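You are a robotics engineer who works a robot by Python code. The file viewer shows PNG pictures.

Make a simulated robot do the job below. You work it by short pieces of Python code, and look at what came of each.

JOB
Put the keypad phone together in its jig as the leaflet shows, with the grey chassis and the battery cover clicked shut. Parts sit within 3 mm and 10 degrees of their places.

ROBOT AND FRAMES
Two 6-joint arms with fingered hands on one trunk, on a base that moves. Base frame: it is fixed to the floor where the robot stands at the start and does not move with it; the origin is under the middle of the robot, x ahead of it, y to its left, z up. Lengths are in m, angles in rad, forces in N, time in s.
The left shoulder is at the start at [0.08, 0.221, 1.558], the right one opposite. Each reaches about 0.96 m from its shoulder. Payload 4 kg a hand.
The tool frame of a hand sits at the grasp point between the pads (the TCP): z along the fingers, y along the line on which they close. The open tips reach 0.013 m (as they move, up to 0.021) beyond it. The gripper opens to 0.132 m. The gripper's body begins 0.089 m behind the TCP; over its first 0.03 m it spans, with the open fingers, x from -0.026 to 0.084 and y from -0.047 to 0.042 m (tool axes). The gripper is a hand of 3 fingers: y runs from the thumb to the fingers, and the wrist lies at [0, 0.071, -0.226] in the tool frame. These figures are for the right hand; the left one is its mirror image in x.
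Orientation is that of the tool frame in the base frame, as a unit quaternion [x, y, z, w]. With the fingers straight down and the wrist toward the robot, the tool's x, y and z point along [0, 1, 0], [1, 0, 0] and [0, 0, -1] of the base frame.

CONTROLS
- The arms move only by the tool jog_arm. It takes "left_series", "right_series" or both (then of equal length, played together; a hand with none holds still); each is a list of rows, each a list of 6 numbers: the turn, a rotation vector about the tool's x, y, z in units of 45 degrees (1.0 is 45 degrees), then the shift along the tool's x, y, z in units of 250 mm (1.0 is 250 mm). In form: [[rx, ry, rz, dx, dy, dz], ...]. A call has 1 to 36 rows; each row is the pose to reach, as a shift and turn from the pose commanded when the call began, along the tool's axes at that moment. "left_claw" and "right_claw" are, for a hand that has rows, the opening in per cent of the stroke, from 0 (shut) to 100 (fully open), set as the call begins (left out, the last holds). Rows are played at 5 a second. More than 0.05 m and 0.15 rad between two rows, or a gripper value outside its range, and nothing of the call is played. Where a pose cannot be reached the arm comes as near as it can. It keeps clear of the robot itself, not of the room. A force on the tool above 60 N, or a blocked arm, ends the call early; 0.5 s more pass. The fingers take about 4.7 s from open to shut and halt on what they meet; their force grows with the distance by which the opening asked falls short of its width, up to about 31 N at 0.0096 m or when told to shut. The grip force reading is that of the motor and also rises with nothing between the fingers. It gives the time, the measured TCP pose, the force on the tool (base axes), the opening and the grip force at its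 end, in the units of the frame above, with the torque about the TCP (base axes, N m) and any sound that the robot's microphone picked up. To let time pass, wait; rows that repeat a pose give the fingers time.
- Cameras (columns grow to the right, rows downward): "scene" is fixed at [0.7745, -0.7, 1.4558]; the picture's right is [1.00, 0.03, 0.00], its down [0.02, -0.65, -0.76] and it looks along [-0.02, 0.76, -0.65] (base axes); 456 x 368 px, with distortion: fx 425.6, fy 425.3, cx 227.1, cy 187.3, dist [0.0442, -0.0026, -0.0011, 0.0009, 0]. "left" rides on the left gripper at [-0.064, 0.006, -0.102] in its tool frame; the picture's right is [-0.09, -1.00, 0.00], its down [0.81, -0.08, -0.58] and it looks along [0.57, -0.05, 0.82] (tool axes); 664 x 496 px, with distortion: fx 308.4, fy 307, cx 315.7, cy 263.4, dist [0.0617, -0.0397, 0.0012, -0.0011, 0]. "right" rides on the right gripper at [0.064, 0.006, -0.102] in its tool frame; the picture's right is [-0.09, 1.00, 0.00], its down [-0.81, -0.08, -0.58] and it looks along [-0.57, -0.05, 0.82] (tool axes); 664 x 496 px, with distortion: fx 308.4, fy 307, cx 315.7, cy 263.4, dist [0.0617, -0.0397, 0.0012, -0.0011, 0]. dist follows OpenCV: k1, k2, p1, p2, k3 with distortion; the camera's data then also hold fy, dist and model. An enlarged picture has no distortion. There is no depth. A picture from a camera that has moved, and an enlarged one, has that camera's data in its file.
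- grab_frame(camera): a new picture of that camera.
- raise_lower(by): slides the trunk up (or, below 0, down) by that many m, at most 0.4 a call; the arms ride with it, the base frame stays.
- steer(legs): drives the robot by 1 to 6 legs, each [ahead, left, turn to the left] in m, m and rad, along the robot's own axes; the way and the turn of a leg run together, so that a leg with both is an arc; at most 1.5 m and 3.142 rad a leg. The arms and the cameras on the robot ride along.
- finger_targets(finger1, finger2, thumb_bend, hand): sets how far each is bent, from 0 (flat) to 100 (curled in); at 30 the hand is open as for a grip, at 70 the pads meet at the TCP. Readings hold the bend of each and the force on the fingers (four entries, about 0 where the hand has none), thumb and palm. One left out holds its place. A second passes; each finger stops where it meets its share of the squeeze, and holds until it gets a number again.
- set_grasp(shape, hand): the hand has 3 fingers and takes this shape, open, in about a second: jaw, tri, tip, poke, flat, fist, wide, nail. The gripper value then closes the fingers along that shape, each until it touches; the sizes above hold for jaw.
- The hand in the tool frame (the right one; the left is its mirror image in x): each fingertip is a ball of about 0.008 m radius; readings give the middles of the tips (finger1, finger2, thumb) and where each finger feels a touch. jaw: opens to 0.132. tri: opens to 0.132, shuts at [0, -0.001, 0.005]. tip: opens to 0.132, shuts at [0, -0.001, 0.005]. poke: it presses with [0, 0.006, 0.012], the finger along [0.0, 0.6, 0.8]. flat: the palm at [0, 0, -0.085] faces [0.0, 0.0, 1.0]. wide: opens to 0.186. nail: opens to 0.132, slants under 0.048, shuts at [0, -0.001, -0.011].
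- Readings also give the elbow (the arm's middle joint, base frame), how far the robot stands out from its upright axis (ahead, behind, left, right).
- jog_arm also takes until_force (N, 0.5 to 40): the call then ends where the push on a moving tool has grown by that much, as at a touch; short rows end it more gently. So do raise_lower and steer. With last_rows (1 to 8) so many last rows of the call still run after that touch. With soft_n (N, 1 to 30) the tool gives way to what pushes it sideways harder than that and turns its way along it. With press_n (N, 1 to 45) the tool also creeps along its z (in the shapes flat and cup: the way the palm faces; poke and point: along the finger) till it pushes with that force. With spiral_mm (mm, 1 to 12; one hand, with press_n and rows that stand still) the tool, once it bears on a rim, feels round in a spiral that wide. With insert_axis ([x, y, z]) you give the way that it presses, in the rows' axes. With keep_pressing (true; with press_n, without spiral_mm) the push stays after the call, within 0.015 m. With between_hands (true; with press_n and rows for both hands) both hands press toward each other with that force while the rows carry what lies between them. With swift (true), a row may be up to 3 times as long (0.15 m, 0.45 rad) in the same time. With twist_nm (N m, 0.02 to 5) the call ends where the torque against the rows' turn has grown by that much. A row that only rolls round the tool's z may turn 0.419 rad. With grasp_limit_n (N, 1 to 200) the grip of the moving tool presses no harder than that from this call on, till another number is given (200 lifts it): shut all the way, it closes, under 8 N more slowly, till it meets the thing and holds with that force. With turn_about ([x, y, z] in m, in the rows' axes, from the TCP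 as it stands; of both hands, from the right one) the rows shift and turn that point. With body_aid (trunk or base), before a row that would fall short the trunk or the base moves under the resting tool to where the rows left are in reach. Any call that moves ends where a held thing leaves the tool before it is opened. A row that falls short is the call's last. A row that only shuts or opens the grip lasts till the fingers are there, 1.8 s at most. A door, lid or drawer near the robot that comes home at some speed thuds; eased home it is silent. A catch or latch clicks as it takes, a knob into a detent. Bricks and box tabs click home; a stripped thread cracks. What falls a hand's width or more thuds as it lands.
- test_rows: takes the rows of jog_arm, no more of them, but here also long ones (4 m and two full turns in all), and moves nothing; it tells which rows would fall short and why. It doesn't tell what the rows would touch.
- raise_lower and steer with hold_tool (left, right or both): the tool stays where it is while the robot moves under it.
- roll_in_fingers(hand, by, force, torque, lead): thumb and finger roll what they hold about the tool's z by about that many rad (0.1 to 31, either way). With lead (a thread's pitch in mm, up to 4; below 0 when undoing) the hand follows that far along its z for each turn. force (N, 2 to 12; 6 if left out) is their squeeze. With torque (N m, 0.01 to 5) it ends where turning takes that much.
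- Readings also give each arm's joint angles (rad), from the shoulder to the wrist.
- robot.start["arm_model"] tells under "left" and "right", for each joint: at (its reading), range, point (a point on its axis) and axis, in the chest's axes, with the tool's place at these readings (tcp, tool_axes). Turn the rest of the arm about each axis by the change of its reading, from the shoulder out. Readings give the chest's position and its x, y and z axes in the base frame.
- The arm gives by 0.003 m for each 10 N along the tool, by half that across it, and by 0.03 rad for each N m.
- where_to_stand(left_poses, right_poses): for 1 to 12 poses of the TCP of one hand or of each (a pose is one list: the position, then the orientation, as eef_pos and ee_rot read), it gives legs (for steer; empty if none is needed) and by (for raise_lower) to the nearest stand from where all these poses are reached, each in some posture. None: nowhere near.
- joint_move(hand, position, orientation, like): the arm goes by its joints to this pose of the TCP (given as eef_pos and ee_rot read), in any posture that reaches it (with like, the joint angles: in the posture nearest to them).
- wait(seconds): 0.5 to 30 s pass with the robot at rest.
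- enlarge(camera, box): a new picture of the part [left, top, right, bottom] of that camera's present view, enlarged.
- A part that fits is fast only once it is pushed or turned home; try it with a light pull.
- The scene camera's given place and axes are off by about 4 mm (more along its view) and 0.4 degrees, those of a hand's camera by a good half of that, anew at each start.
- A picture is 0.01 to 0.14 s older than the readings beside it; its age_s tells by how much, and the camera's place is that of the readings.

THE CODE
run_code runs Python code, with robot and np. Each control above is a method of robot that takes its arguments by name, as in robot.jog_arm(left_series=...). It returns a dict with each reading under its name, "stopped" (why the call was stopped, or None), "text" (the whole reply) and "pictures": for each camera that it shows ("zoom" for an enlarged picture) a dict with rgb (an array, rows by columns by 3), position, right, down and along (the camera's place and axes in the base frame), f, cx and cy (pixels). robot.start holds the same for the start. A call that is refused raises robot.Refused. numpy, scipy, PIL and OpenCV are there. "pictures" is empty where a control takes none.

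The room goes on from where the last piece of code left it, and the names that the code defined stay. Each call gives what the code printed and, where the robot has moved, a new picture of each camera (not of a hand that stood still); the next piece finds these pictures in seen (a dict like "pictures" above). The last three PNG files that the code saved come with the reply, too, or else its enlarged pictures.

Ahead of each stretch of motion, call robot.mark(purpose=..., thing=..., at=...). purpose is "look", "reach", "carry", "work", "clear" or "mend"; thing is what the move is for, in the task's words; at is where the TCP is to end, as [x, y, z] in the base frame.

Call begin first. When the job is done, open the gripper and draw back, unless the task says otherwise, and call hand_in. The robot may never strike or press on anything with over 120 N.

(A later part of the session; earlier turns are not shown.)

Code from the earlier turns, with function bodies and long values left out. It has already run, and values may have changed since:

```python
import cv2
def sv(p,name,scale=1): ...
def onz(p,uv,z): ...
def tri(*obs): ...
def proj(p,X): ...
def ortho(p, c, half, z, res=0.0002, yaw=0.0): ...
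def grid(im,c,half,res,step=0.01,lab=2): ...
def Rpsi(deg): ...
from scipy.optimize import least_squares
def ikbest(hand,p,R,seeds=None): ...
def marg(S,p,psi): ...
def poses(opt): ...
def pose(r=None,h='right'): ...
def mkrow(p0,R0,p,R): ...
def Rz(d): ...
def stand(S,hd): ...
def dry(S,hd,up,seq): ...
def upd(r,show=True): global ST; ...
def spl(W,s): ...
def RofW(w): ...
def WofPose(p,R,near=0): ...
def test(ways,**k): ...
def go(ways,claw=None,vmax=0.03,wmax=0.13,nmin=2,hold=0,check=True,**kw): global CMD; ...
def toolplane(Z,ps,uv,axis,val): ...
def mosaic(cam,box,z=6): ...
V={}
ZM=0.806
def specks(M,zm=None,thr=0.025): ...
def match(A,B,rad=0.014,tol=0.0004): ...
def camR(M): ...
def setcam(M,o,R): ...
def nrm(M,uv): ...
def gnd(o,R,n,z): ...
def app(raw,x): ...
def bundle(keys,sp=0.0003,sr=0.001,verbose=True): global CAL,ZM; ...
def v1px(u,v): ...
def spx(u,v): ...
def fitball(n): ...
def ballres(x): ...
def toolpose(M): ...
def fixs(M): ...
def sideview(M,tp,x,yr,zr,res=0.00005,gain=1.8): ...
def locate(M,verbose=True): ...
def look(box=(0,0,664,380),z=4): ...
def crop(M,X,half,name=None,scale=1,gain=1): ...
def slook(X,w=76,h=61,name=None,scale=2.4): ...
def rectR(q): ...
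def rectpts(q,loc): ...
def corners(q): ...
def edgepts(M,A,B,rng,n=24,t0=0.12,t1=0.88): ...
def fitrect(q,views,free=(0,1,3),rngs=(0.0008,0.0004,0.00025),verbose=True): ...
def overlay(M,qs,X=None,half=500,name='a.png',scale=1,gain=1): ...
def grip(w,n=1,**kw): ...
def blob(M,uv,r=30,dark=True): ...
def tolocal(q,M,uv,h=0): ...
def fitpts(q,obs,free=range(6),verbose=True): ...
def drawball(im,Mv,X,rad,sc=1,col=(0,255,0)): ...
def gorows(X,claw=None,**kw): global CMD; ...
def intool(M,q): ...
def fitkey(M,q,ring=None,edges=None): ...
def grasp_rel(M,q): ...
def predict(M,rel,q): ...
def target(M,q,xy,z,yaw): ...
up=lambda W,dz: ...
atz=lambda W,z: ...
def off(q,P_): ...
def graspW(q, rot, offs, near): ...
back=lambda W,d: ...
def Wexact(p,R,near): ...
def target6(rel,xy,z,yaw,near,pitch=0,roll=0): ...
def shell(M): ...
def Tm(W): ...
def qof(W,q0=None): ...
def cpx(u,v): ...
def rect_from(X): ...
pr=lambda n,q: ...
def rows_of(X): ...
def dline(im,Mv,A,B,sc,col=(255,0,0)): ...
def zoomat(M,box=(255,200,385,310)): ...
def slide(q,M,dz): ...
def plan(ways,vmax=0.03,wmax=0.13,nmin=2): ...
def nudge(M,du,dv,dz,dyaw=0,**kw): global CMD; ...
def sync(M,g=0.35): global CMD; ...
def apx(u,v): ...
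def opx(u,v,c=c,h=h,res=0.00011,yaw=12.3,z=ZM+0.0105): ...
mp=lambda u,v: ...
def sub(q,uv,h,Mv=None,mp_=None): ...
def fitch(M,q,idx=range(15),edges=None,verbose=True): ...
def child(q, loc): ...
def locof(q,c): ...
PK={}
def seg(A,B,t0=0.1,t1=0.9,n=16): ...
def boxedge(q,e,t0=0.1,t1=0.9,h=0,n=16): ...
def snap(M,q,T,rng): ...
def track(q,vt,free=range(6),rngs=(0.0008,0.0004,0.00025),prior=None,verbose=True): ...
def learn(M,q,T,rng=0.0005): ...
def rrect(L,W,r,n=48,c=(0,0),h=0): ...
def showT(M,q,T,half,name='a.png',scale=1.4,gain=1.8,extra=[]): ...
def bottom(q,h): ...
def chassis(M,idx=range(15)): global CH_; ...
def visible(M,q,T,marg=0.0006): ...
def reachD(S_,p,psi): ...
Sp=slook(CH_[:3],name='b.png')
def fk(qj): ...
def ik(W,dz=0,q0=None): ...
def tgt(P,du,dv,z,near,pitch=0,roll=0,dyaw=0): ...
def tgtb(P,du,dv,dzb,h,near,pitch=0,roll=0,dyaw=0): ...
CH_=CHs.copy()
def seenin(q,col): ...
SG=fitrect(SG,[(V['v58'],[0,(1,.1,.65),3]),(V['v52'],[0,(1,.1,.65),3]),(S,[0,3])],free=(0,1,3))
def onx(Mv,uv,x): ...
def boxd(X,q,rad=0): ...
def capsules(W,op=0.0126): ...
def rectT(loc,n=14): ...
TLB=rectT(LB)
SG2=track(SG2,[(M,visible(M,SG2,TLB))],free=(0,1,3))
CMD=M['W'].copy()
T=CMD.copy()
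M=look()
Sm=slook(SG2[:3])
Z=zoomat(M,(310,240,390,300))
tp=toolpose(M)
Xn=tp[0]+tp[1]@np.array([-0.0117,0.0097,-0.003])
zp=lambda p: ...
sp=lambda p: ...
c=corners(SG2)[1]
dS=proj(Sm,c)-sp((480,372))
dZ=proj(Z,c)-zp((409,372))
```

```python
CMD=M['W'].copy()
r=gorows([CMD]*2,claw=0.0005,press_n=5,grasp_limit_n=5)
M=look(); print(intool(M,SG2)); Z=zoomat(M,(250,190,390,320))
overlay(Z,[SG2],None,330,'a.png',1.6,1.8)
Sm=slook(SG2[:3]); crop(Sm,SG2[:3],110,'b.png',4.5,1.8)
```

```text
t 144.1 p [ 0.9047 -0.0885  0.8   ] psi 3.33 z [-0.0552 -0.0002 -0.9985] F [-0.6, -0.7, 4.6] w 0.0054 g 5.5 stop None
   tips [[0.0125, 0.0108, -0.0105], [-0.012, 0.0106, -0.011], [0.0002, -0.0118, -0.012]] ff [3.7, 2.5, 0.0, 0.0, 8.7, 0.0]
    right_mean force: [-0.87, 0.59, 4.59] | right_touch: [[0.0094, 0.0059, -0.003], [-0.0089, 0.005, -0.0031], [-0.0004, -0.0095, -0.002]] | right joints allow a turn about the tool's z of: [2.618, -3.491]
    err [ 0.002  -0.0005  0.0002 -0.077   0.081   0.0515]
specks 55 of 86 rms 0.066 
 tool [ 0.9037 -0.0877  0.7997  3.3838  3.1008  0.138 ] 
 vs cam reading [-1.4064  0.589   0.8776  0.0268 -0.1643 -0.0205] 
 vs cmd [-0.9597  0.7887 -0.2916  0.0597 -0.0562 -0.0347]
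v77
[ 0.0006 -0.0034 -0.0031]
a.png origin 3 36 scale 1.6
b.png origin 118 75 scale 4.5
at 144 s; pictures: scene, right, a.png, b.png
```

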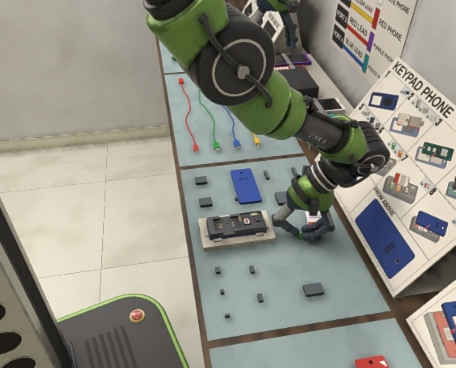

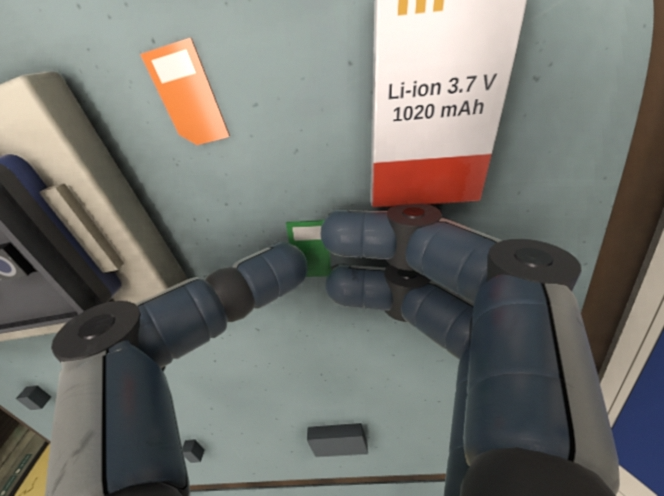

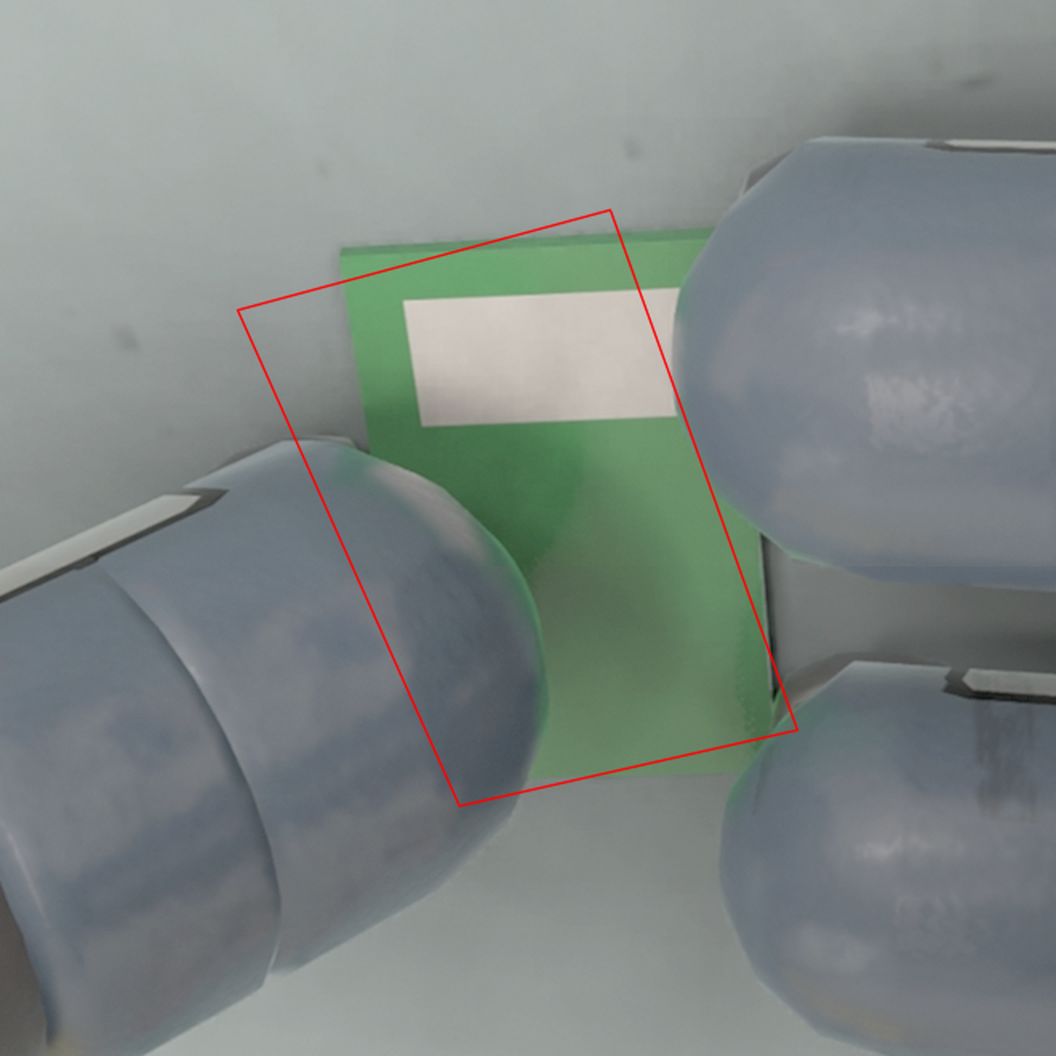

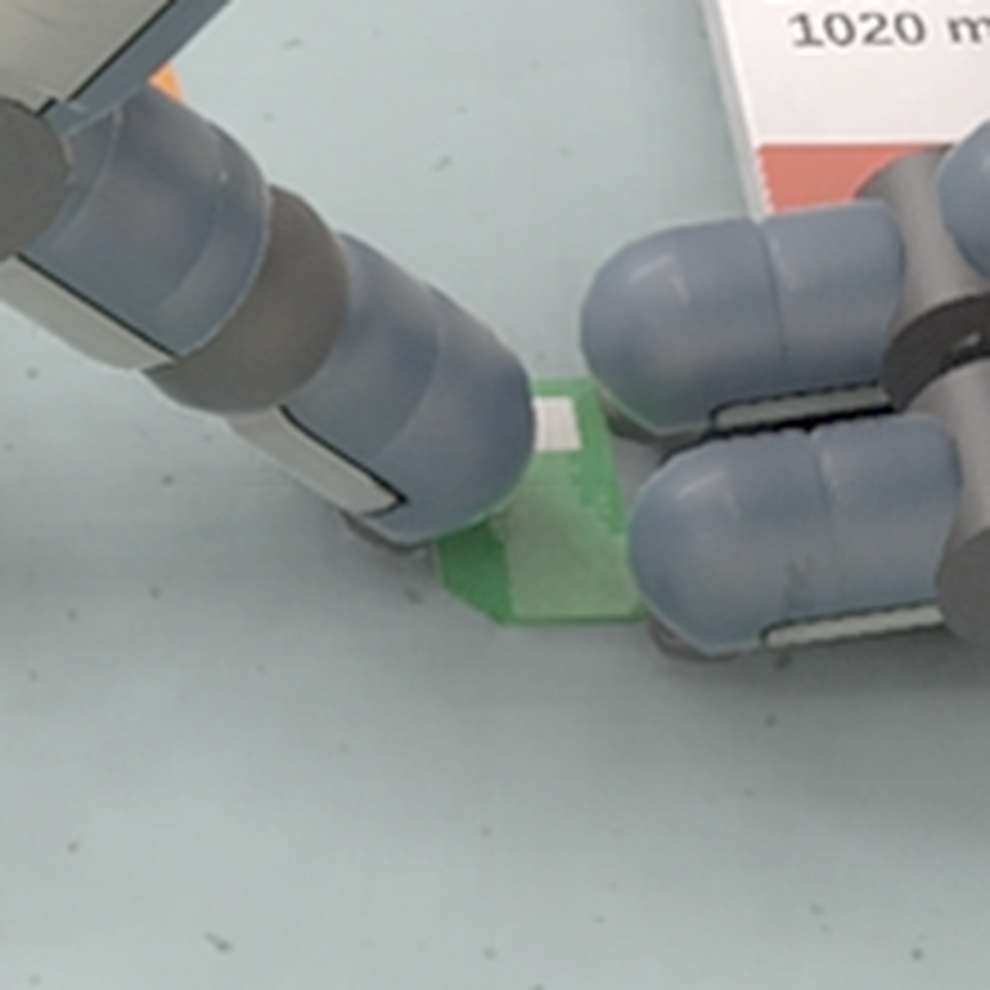

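```python
tp=toolpose(M); q=SG2.copy(); q[:3]=tp[0]+tp[1]@np.array([0.0003,-0.002,-0.0032]); q[2]=0.803; q[3]=2.5
TS=np.r_[TLB[(TLB[:,0]<0.0045)],boxedge(SG,2,0.72,0.97),boxedge(SG,1,0.1,0.5),boxedge(SG,0,0.58,0.78)]
q=track(q,[(Z,TS)],free=(0,1,3),rngs=(0.001,0.0005,0.00025)); q=track(q,[(Z,TS)],prior=[.001,.001,.0002,5,1,1],rngs=(0.0003,0.0002)); print(intool(M,q))
showT(Z,q,TS,330,'a.png',1.6); REL=grasp_rel(M,q); SQ=q.copy()
def bayclear(W,op):
    X=capsules(W,op); X=np.c_[(X[:,:3]-CH_[:3])@Rz(CH_[3]),X[:,3]]*1000
    out=[]
    for (u0,u1,v0,v1,h) in [(-58,-46.6,-24,24,0),(6.8,58,-24,24,0),(-58,-31,17.3,24,0),(-58,-31,-24,-17.3,0),(-9,58,17.3,24,0),(-9,58,-24,-17.3,0),(-58,58,-24,24,-5.6)]:
        d=np.sqrt(np.maximum(np.maximum(u0-X[:,0],X[:,0]-u1),0)**2+np.maximum(np.maximum(v0-X[:,1],X[:,1]-v1),0)**2+np.maximum(X[:,2]-h,0)**2)-X[:,3]
        out.append(round(float(d.min()),1))
    return out
P_=child(CH_,PK['green'])
for pitch in (0,3,5):
    for h in (2.5,3.5,4.5):
        T=tgtb(P_,0,0,h,0.0008,12,pitch,0); print(pitch,h,T,bayclear(T,0.0045),ik(T)[1].min().round(3),ik(up(T,0.012))[1].min().round(3))
```

```text
track [902.14 -87.2  803.     3.54   0.     0.  ] n 93 med 0.34 p90 1.17
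track [902.15 -87.08 803.19   3.68  -1.11  -0.19] n 96 med 0.13 p90 0.37
[ 0.0007 -0.0017 -0.0034]
a.png origin 29 35 scale 1.6
0 2.5 [ 0.7406 -0.0911  0.827  12.3459  4.2085  0.3227] [-1.5, 0.7, 5.2, 4.4, 0.4, -0.9, 1.5] 0.045 0.009
0 3.5 [ 0.7406 -0.0911  0.828  12.3459  4.2085  0.3227] [-0.6, 1.6, 5.6, 4.7, 1.1, -0.1, 2.5] 0.042 0.006
0 4.5 [ 0.7406 -0.0911  0.829  12.3459  4.2085  0.3227] [0.3, 2.5, 6.0, 5.1, 1.9, 0.8, 3.5] 0.039 0.003
3 2.5 [ 0.7405 -0.0911  0.8269 12.3369  7.2084  0.307 ] [-0.8, -1.2, 5.4, 4.5, -0.4, -1.8, 0.9] 0.012 -0.025
3 3.5 [ 0.7405 -0.0911  0.8279 12.3369  7.2084  0.307 ] [0.1, -0.3, 5.6, 4.8, 0.2, -1.1, 1.9] 0.008 -0.028
3 4.5 [ 0.7405 -0.0911  0.8289 12.3369  7.2084  0.307 ] [1.0, 0.6, 6.0, 5.2, 0.9, -0.3, 2.9] 0.005 -0.031
5 2.5 [ 0.7404 -0.0912  0.8269 12.3309  9.2084  0.2962] [-0.3, -2.3, 5.4, 4.6, -0.9, -2.4, 0.4] -0.009 -0.046
5 3.5 [ 0.7404 -0.0912  0.8279 12.3309  9.2084  0.2962] [0.5, -1.5, 5.7, 4.8, -0.3, -1.7, 1.4] -0.012 -0.049
5 4.5 [ 0.7404 -0.0912  0.8289 12.3309  9.2084  0.2962] [1.4, -0.7, 6.0, 5.2, 0.3, -0.9, 2.4] -0.015 -0.052
at 144 s; pictures: a.png
```

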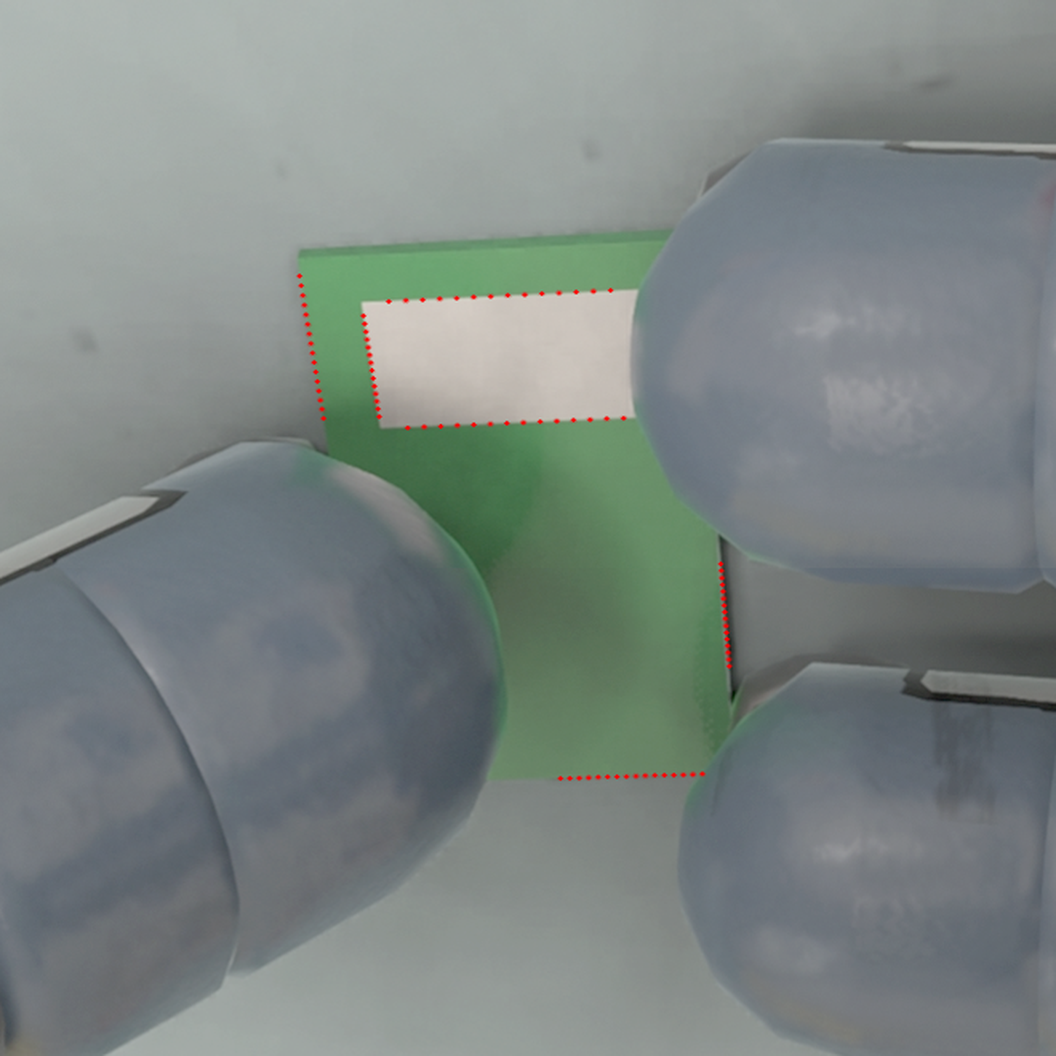

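```python
CMD=M['W'].copy(); CMD[2]-=0.0014
T=tgtb(P_,0.1,0,4.6,0.0008,12,0,0); Tu=up(T,0.003)
ways=[atz(CMD,0.815),np.r_[CMD[:2],0.845,5,2,0],np.r_[0.86,-0.088,0.846,8,0,0],np.r_[0.78,-0.09,0.842,12,0,0],np.r_[T[:2],0.841,T[3],2,0],Tu]
for x in plan(ways,0.02): print(x,round(boxd(capsules(x,.0045),CH_,0.005)*1000,1),ik(x)[1].min().round(3))
test(ways,vmax=0.02); test(ways+[T],vmax=0.02)
```

```text
[ 0.9037 -0.0877  0.8048  3.4148  3.0796  0.1353] 22.4 0.304
[ 0.9037 -0.0877  0.8177  3.6753  2.9022  0.1131] 30.9 0.219
[ 0.9022 -0.0877  0.8369  4.6703  2.2261  0.0372] 42.2 0.123
[ 0.8855 -0.0878  0.8453  6.2415  1.1724  0.0005] 36.0 0.07
[ 0.8661 -0.088   0.8456  7.5053  0.4648  0.    ] 23.8 0.054
[ 0.8467 -0.0884  0.8451  8.6121  0.1321  0.    ] 14.9 0.044
[ 0.8273 -0.0888  0.8443  9.6333  0.0086  0.    ] 13.9 0.038
[ 0.8079 -0.0893  0.8434 10.5871  0.025   0.    ] 12.9 0.035
[ 0.7884 -0.0898  0.8425 11.4179  0.1979  0.    ] 12.1 0.034
[ 0.769  -0.0903  0.8418 12.0308  0.6402  0.    ] 11.4 0.033
[ 0.7516 -0.0908  0.8407 12.2502  1.5914  0.0212] 10.2 0.03
[ 0.7421 -0.091   0.8362 12.3336  3.1168  0.1736] 5.4 0.029
[ 0.7407 -0.0911  0.8327 12.3457  4.0632  0.3016] 1.6 0.029
[ 0.7407 -0.0911  0.8321 12.3459  4.2085  0.3227] 1.0 0.029
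14 rows: every row is in reach
14 rows: every row is in reach
at 144 s; pictures: scene
```

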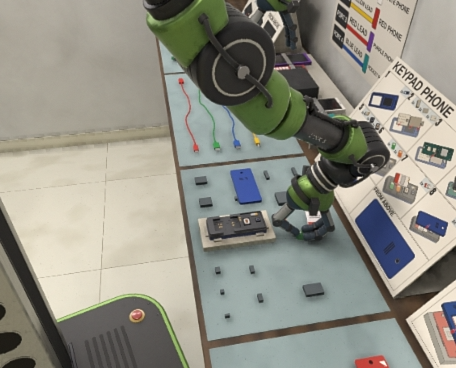

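```python
robot.mark(purpose='carry',thing='green SIM card',at=[float(a) for a in T[:3]])
r=go(ways,vmax=0.017)
def simlook(name='a.png'):
    global M,Z,SQ,Sm,REL
    M=look(); Z=zoomat(M,(250,190,390,320))
    q=track(predict(M,REL,SQ),[(Z,TS)],prior=[.001,.001,.0003,5,2,1],rngs=(0.0008,0.0004,0.0002)); print(intool(M,q)); off(bottom(q,0.0008),P_)
    SQ=q; REL=grasp_rel(M,q); showT(Z,q,TS,330,name,1.6,extra=[P_])
    Sm=slook(P_[:3]); overlay(Sm,[q,P_],None,110,'b.png',4.5,1.8)
simlook()
```

```text
t 148.4 p [ 0.7405 -0.0932  0.8328] psi 12.18 z [-0.0709 -0.0147 -0.9974] F [0.2, 0.3, -0.2] w 0.0052 g 5.1 stop None
   tips [[0.0125, 0.0108, -0.0105], [-0.012, 0.0106, -0.011], [0.0002, -0.0118, -0.012]] ff [2.4, 2.5, 0.0, 0.0, 4.9, 0.0]
    right_touch: [[0.0101, 0.005, -0.0024], [-0.009, 0.0045, -0.0032], [0.0007, -0.0097, -0.0019]] | right joints allow a turn about the tool's z of: [2.443, -0.175]
    err [-0.0002 -0.0021  0.0007 -0.1667 -0.0575 -0.2872]
specks 77 of 116 rms 0.058 
 tool [ 0.7403 -0.0927  0.8321 12.2397  4.1744  0.2094] 
 vs cam reading [ 0.2164  0.4122  0.3568 -0.0416 -0.005   0.1009] 
 vs cmd [-0.4359 -1.6017  0.0632 -0.1062 -0.0341 -0.1133]
v78
track [738.62 -92.2  835.76  12.19   0.07  -0.05] n 96 med 0.12 p90 0.31
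[ 0.0008 -0.0018 -0.0035]
offset u -0.70 v -1.35 z 7.76 yaw -0.44
a.png origin 28 34 scale 1.6
b.png origin 119 61 scale 4.5
at 148 s; pictures: scene, right, a.png, b.png
```

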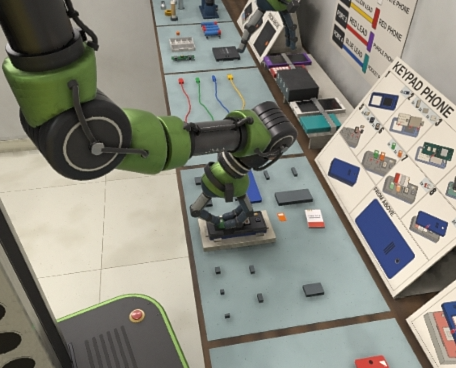

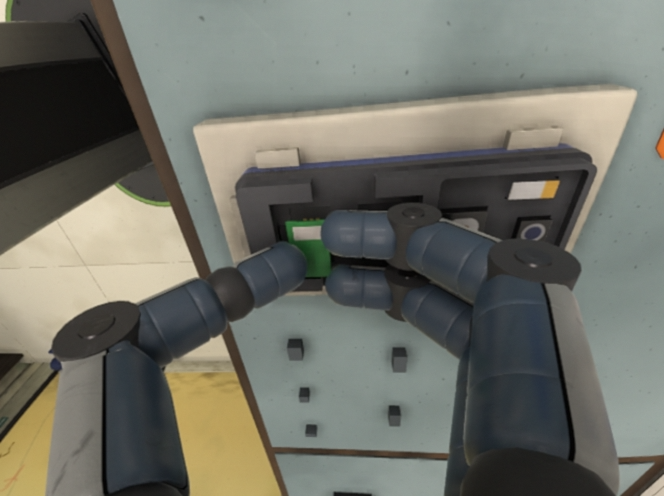

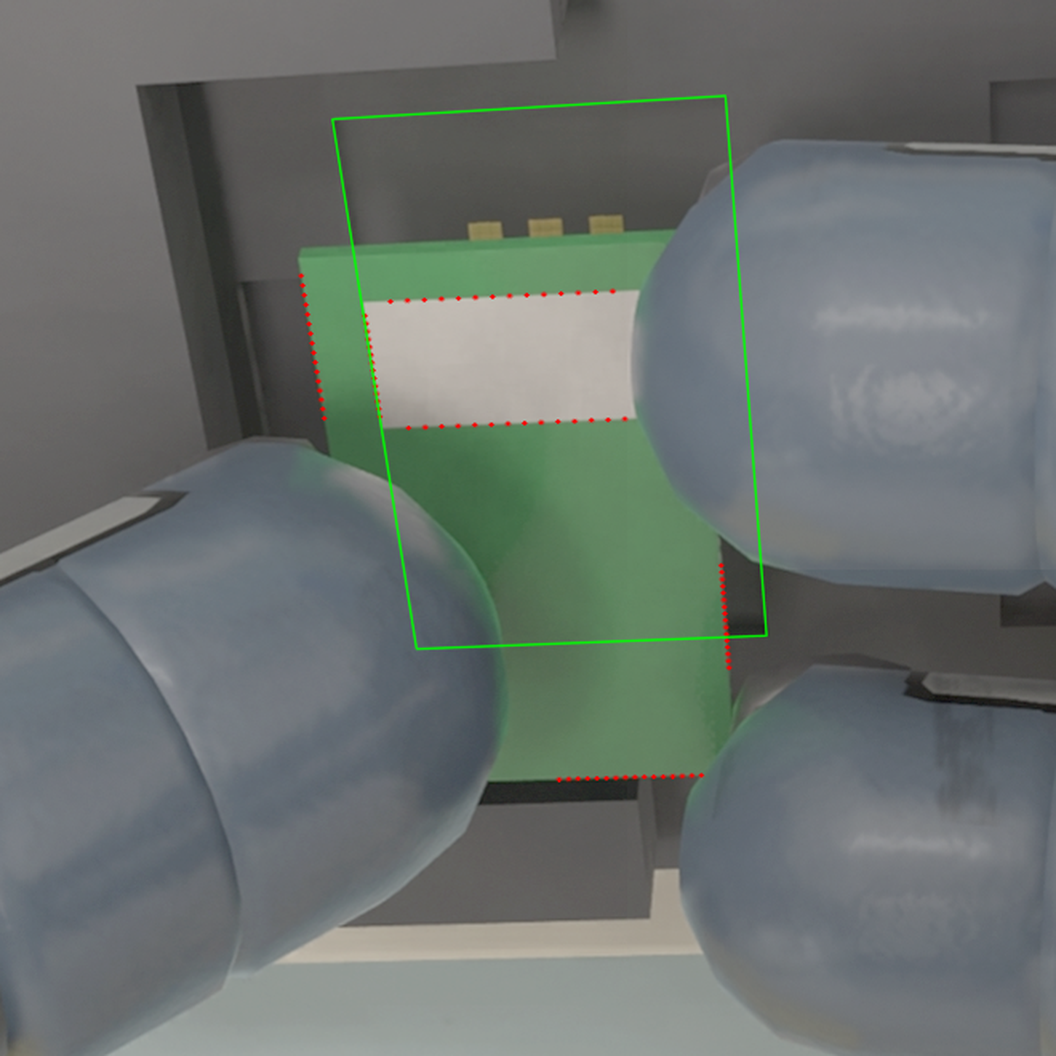

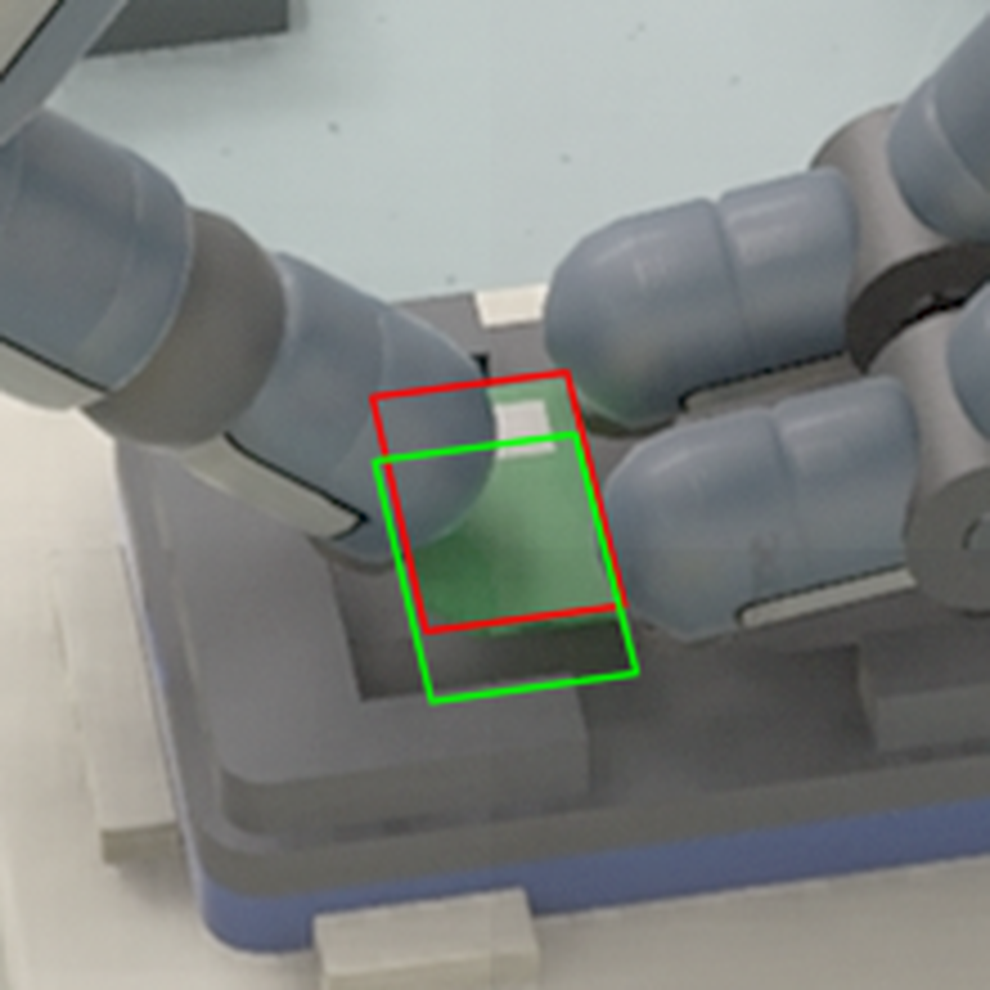

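```python
def enh(Mv,qs,X,half,name,scale,lo=15,hi=75):
    M_=dict(Mv); M_['rgb']=np.clip((cv2.GaussianBlur(Mv['rgb'],(0,0),0.8).astype(float)-lo)/(hi-lo)*255,0,255).astype(np.uint8)
    im=crop(M_,X,half); u,v=proj(Mv,X); hu,hv=(half,half) if np.isscalar(half) else half; o=np.array([max(int(u-hu),0),max(int(v-hv),0)])
    im=cv2.resize(im,None,fx=scale,fy=scale,interpolation=cv2.INTER_CUBIC)
    for q in qs:
        for p in proj(Mv,corners(q)): cv2.circle(im,tuple(np.round(((p-o+.5)*scale-.5)*16).astype(int)),30,(255,0,0),-1,cv2.LINE_AA,4)
    sv(im,name)
PO=child(CH_,PK['orange']); PB=child(CH_,PK['bay'])
enh(Z,[P_,PO,PB],P_[:3]+[0.005,0,0],(340,230),'a.png',2)
enh(V['v68'],[P_,PO,PB],P_[:3]+[0.005,0,0],(260,150),'b.png',3,25,95)
enh(Sp,[P_,PO,PB],PB[:3],(110,70),'c.png',6,25,115)
```

```text
at 148 s; pictures: a.png, b.png, c.png
```

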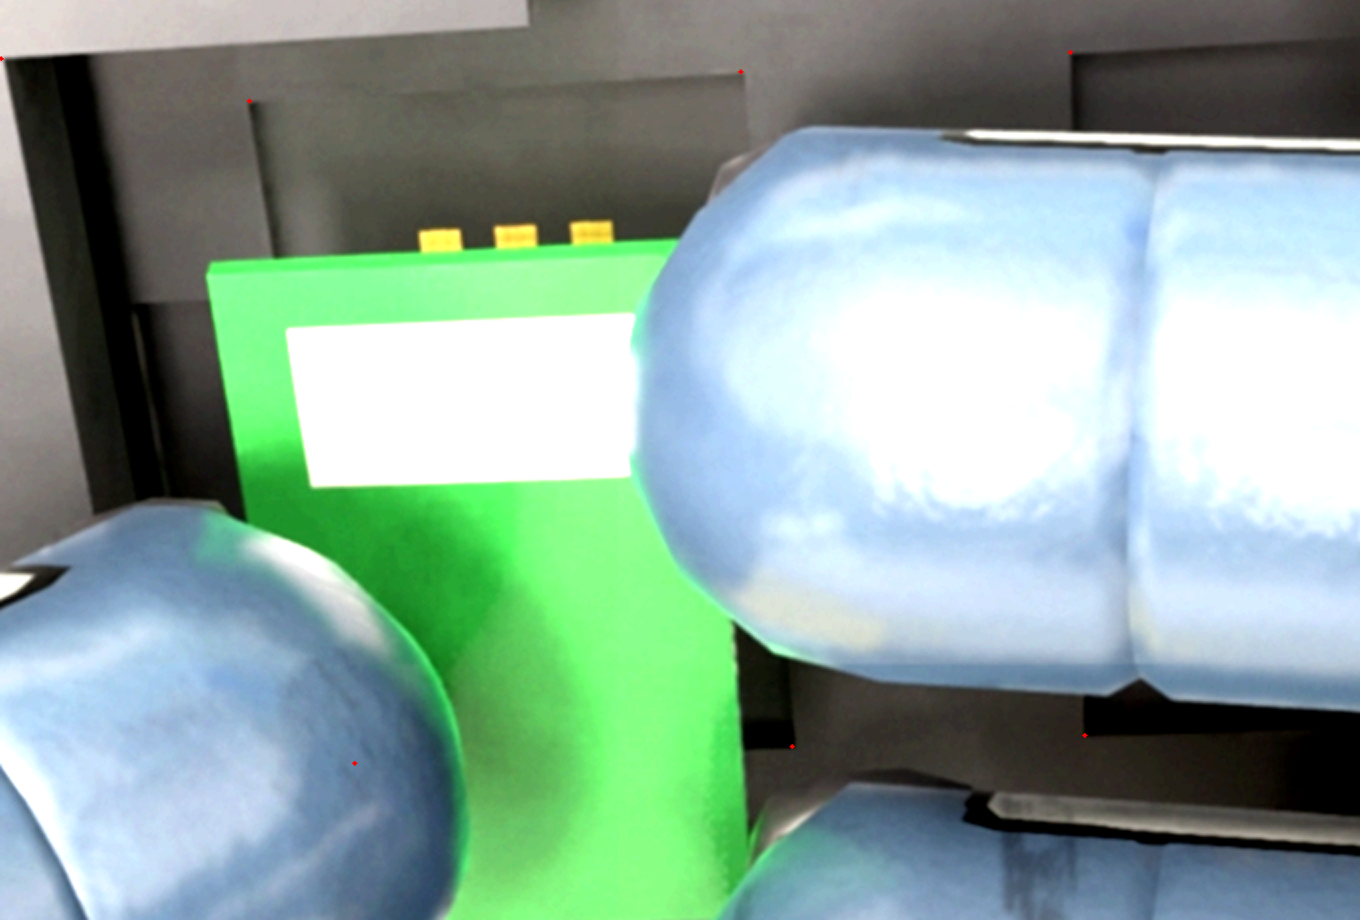

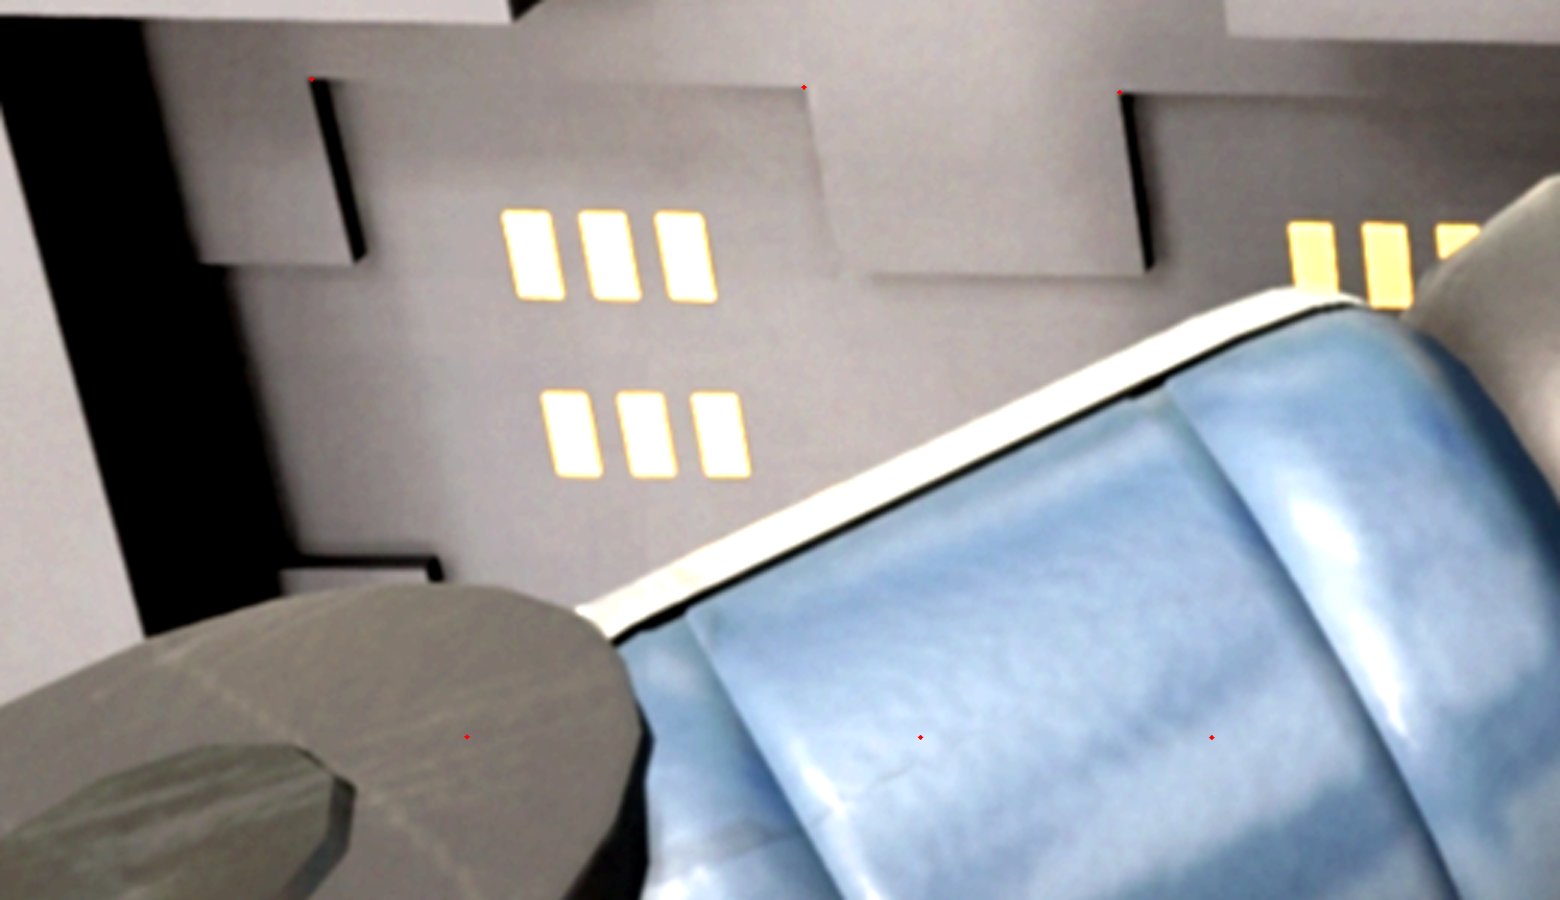

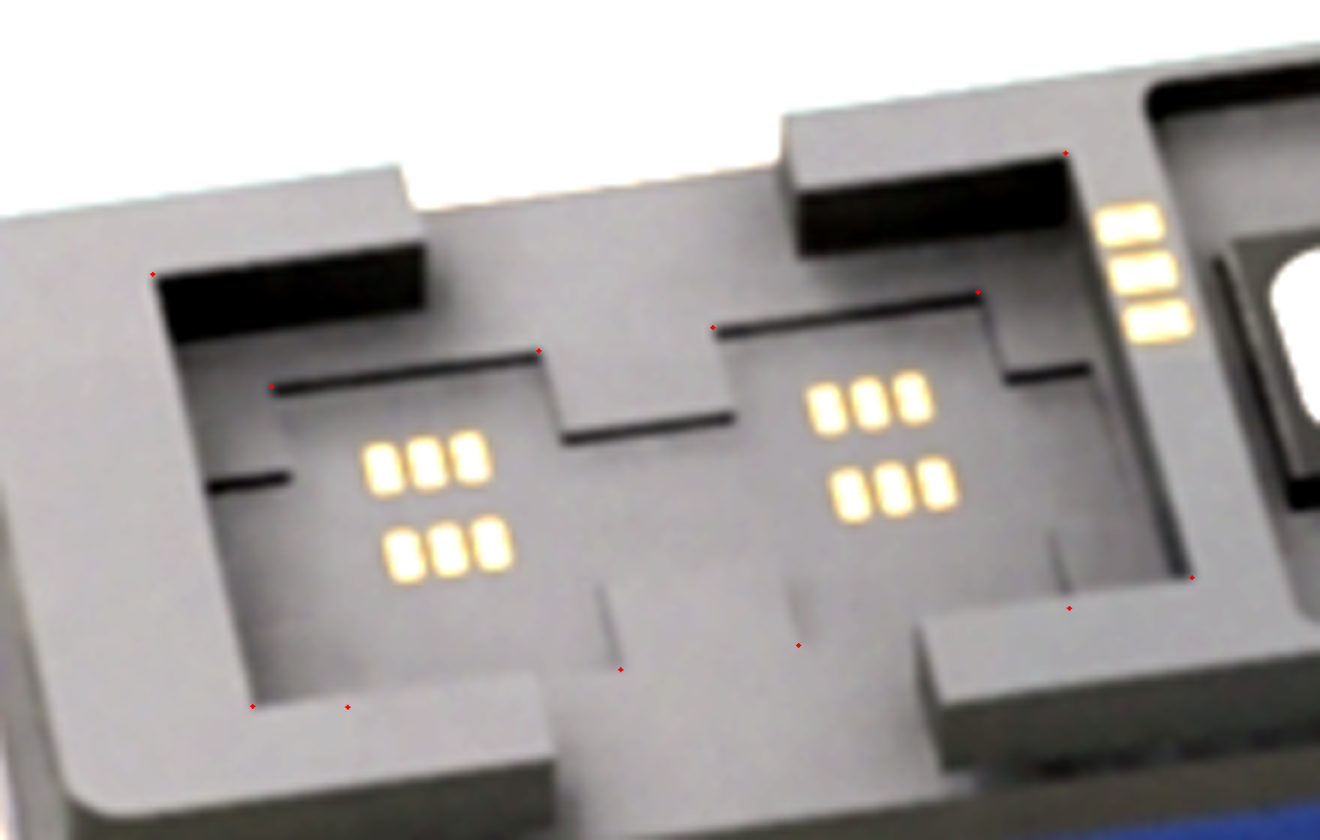

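```python
sync(M,0.7)
T=tgtb(P_,0.1,0,4.6,0.0008,12,0,0); print(T,bayclear(T,0.0045))
r=go([T],vmax=0.003,nmin=5)
TSS=np.r_[TLB[(TLB[:,0]>0.002)],boxedge(SG,3,0.66,0.95)]
def simlook(name='a.png'):
    global M,Z,SQ,Sm,REL
    M=look(); Z=zoomat(M,(250,190,390,320)); Sm=slook(P_[:3])
    q=track(predict(M,REL,SQ),[(Z,TS)],prior=[.001,.001,.0003,5,2,1],rngs=(0.0008,0.0004,0.0002)); off(bottom(q,0.0008),P_)
    q=track(q,[(Z,TS),(Sm,TSS)],prior=[.001,.001,.001,5,2,1],rngs=(0.0005,0.0004)); print(intool(M,q)); off(bottom(q,0.0008),P_)
    SQ=q; REL=grasp_rel(M,q); enh(Z,[P_,PO,q],P_[:3],(340,280),name,1.7,15,100)
    showT(Sm,q,TSS,110,'b.png',4.5,extra=[P_])
simlook()
```

```text
[ 0.7408 -0.0912  0.829  12.6823  4.1056  0.2622] [0.3, 2.4, 6.0, 5.3, 1.9, 0.8, 3.6]
t 149.8 p [ 0.7412 -0.0906  0.8298] psi 12.69 z [-0.0724 -0.0137 -0.9973] F [0.1, -0.6, -0.8] w 0.0052 g 5.2 stop None
   tips [[0.0125, 0.0108, -0.0105], [-0.012, 0.0106, -0.011], [0.0002, -0.0118, -0.012]] ff [2.4, 2.4, 0.0, 0.0, 5.0, 0.0]
    right_touch: [[0.0097, 0.0054, -0.0028], [-0.0088, 0.0044, -0.0027], [0.0007, -0.0101, -0.0019]] | right joints allow a turn about the tool's z of: [2.443, -0.175]
    err [ 0.0004  0.0006  0.0008 -0.0019  0.1206 -0.119 ]
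specks 73 of 111 rms 0.055 
 tool [ 0.7415 -0.0911  0.8285 12.7334  4.2125  0.1893] 
 vs cam reading [-0.9015  0.1837  1.1272 -0.0332  0.017   0.033 ] 
 vs cmd [ 0.6893  0.0462 -0.5176  0.0511  0.1069 -0.0729]
v79
track [739.8  -90.63 832.11  12.68   0.03  -0.01] n 96 med 0.11 p90 0.16
offset u 0.80 v -0.07 z 4.12 yaw 0.04
track [739.8  -90.81 831.84  12.95  -0.37  -0.23] n 134 med 0.09 p90 0.24
[ 0.0007 -0.0018 -0.0032]
offset u 0.76 v -0.25 z 3.84 yaw 0.31
b.png origin 122 66 scale 4.5
at 150 s; pictures: scene, right, a.png, b.png
```

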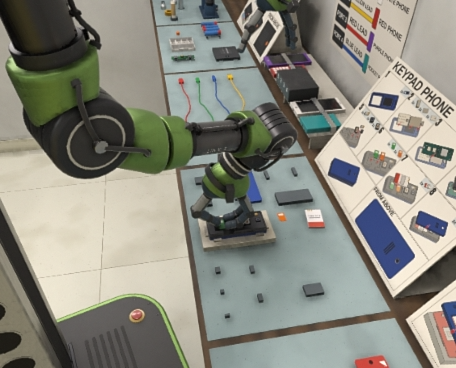

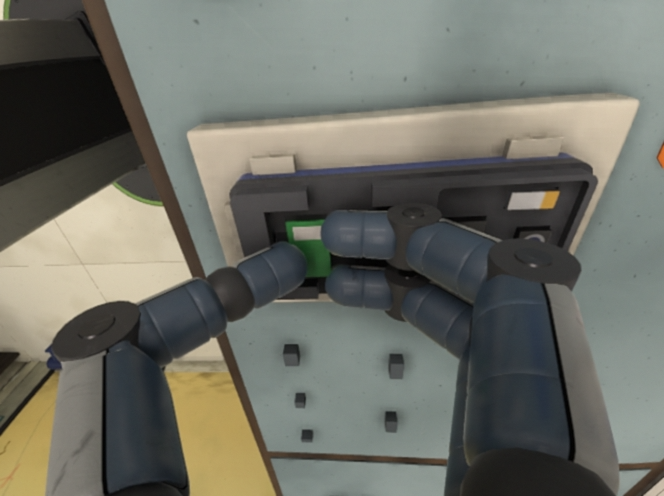

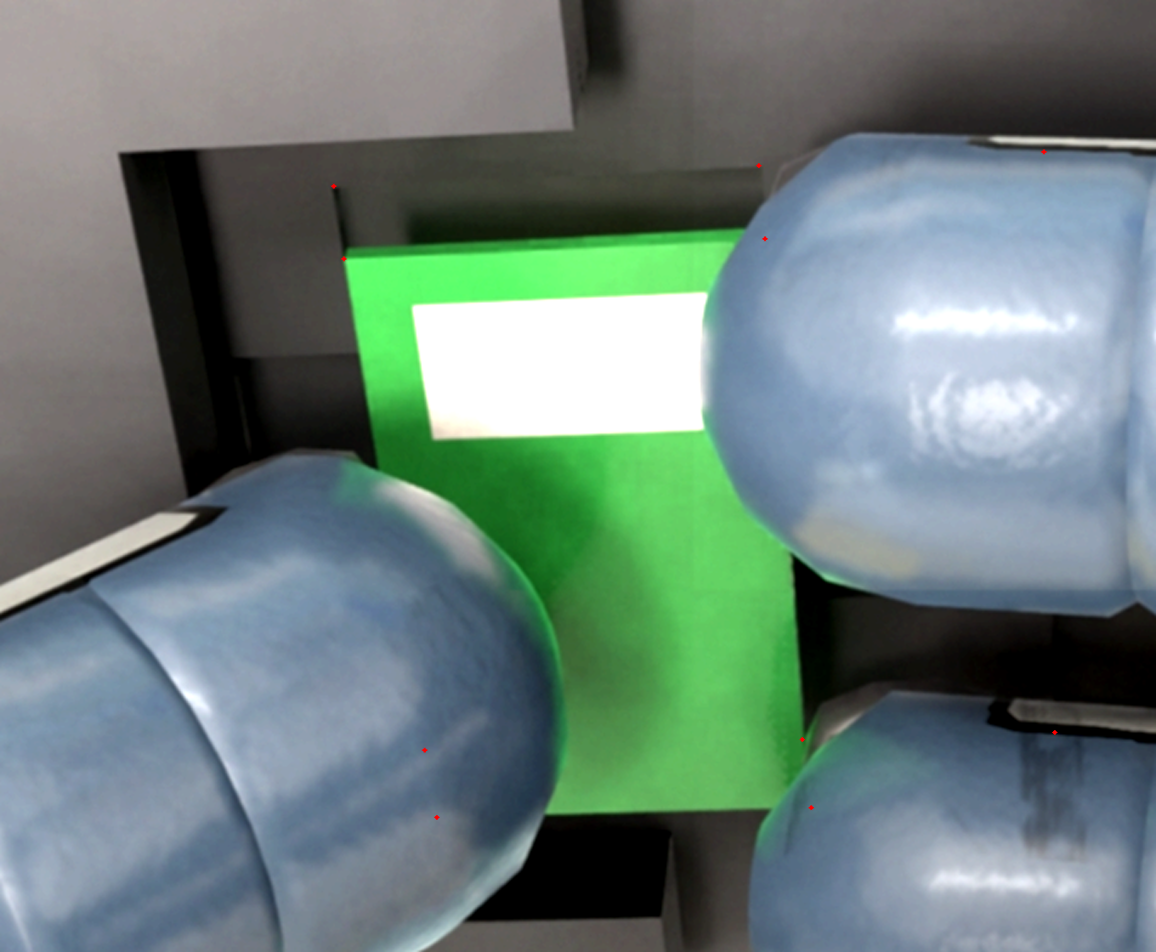

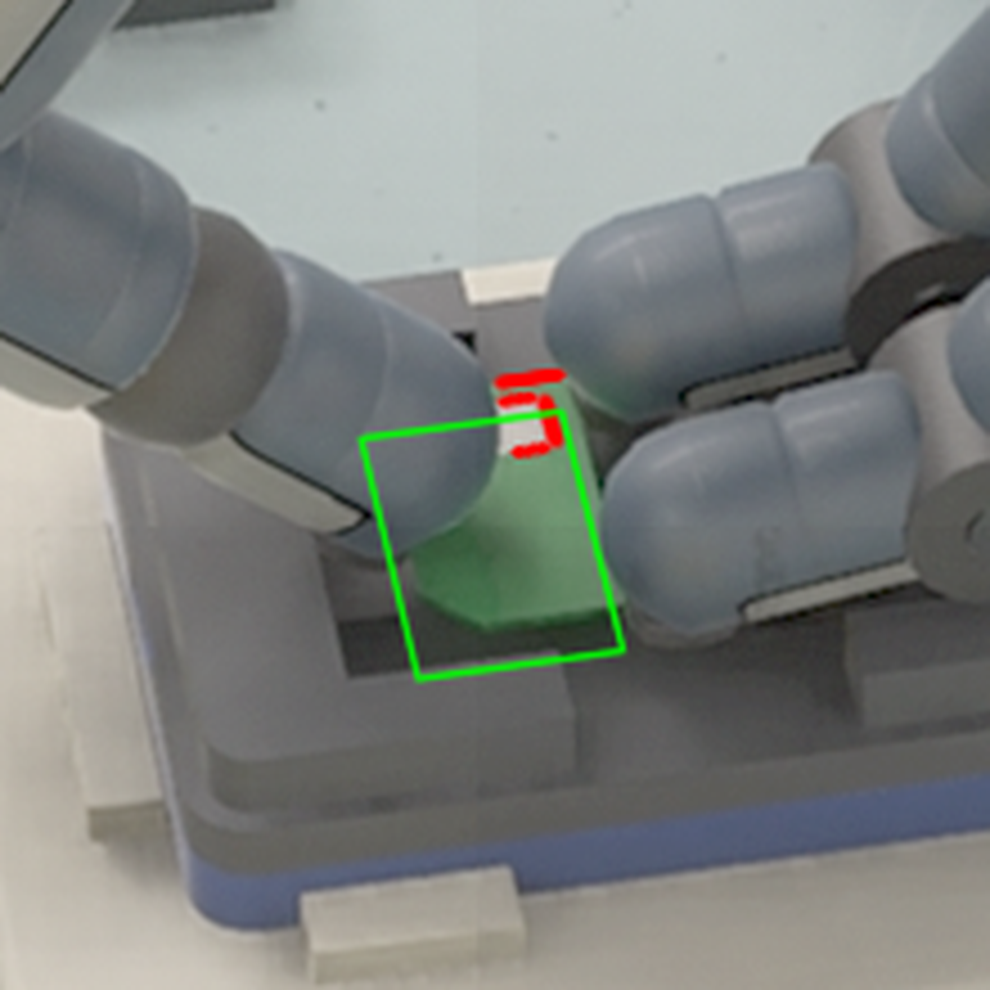

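```python
def fronts(Mv):
    tp=toolpose(Mv); ys=np.arange(-0.03,0.03,0.00004); out=[]
    for x,z,sg in ((0.0117,-0.0108,1),(-0.0117,-0.0108,1),(0,-0.012,-1)):
        P=tp[0]+np.c_[np.full_like(ys,x),ys,np.full_like(ys,z)]@tp[1].T; uv=proj(Mv,P).astype(np.float32)
        out.append(cv2.remap(Mv['rgb'],uv[None,:,0],uv[None,:,1],cv2.INTER_LINEAR)[0])
    return np.concatenate([np.repeat(o[None],22,0) for o in out]+[np.zeros((4,len(ys),3),np.uint8)])
ks=['v59','v61','v68','v69','v71','v75','v77','v78','v79','v70','v73','v63','v64','v66']
im=np.concatenate([fronts(V[k]) for k in ks])[:,400:1100].copy()
im=((im/255.)**(1/1.8)*255).astype(np.uint8); im=cv2.resize(im,None,fx=2,fy=1)
for i in range(-14,15,2): cv2.line(im,(700+i*50,0),(700+i*50,8),(255,0,0),1)
sv(im,'a.png')
```

```text
at 150 s; pictures: a.png
```

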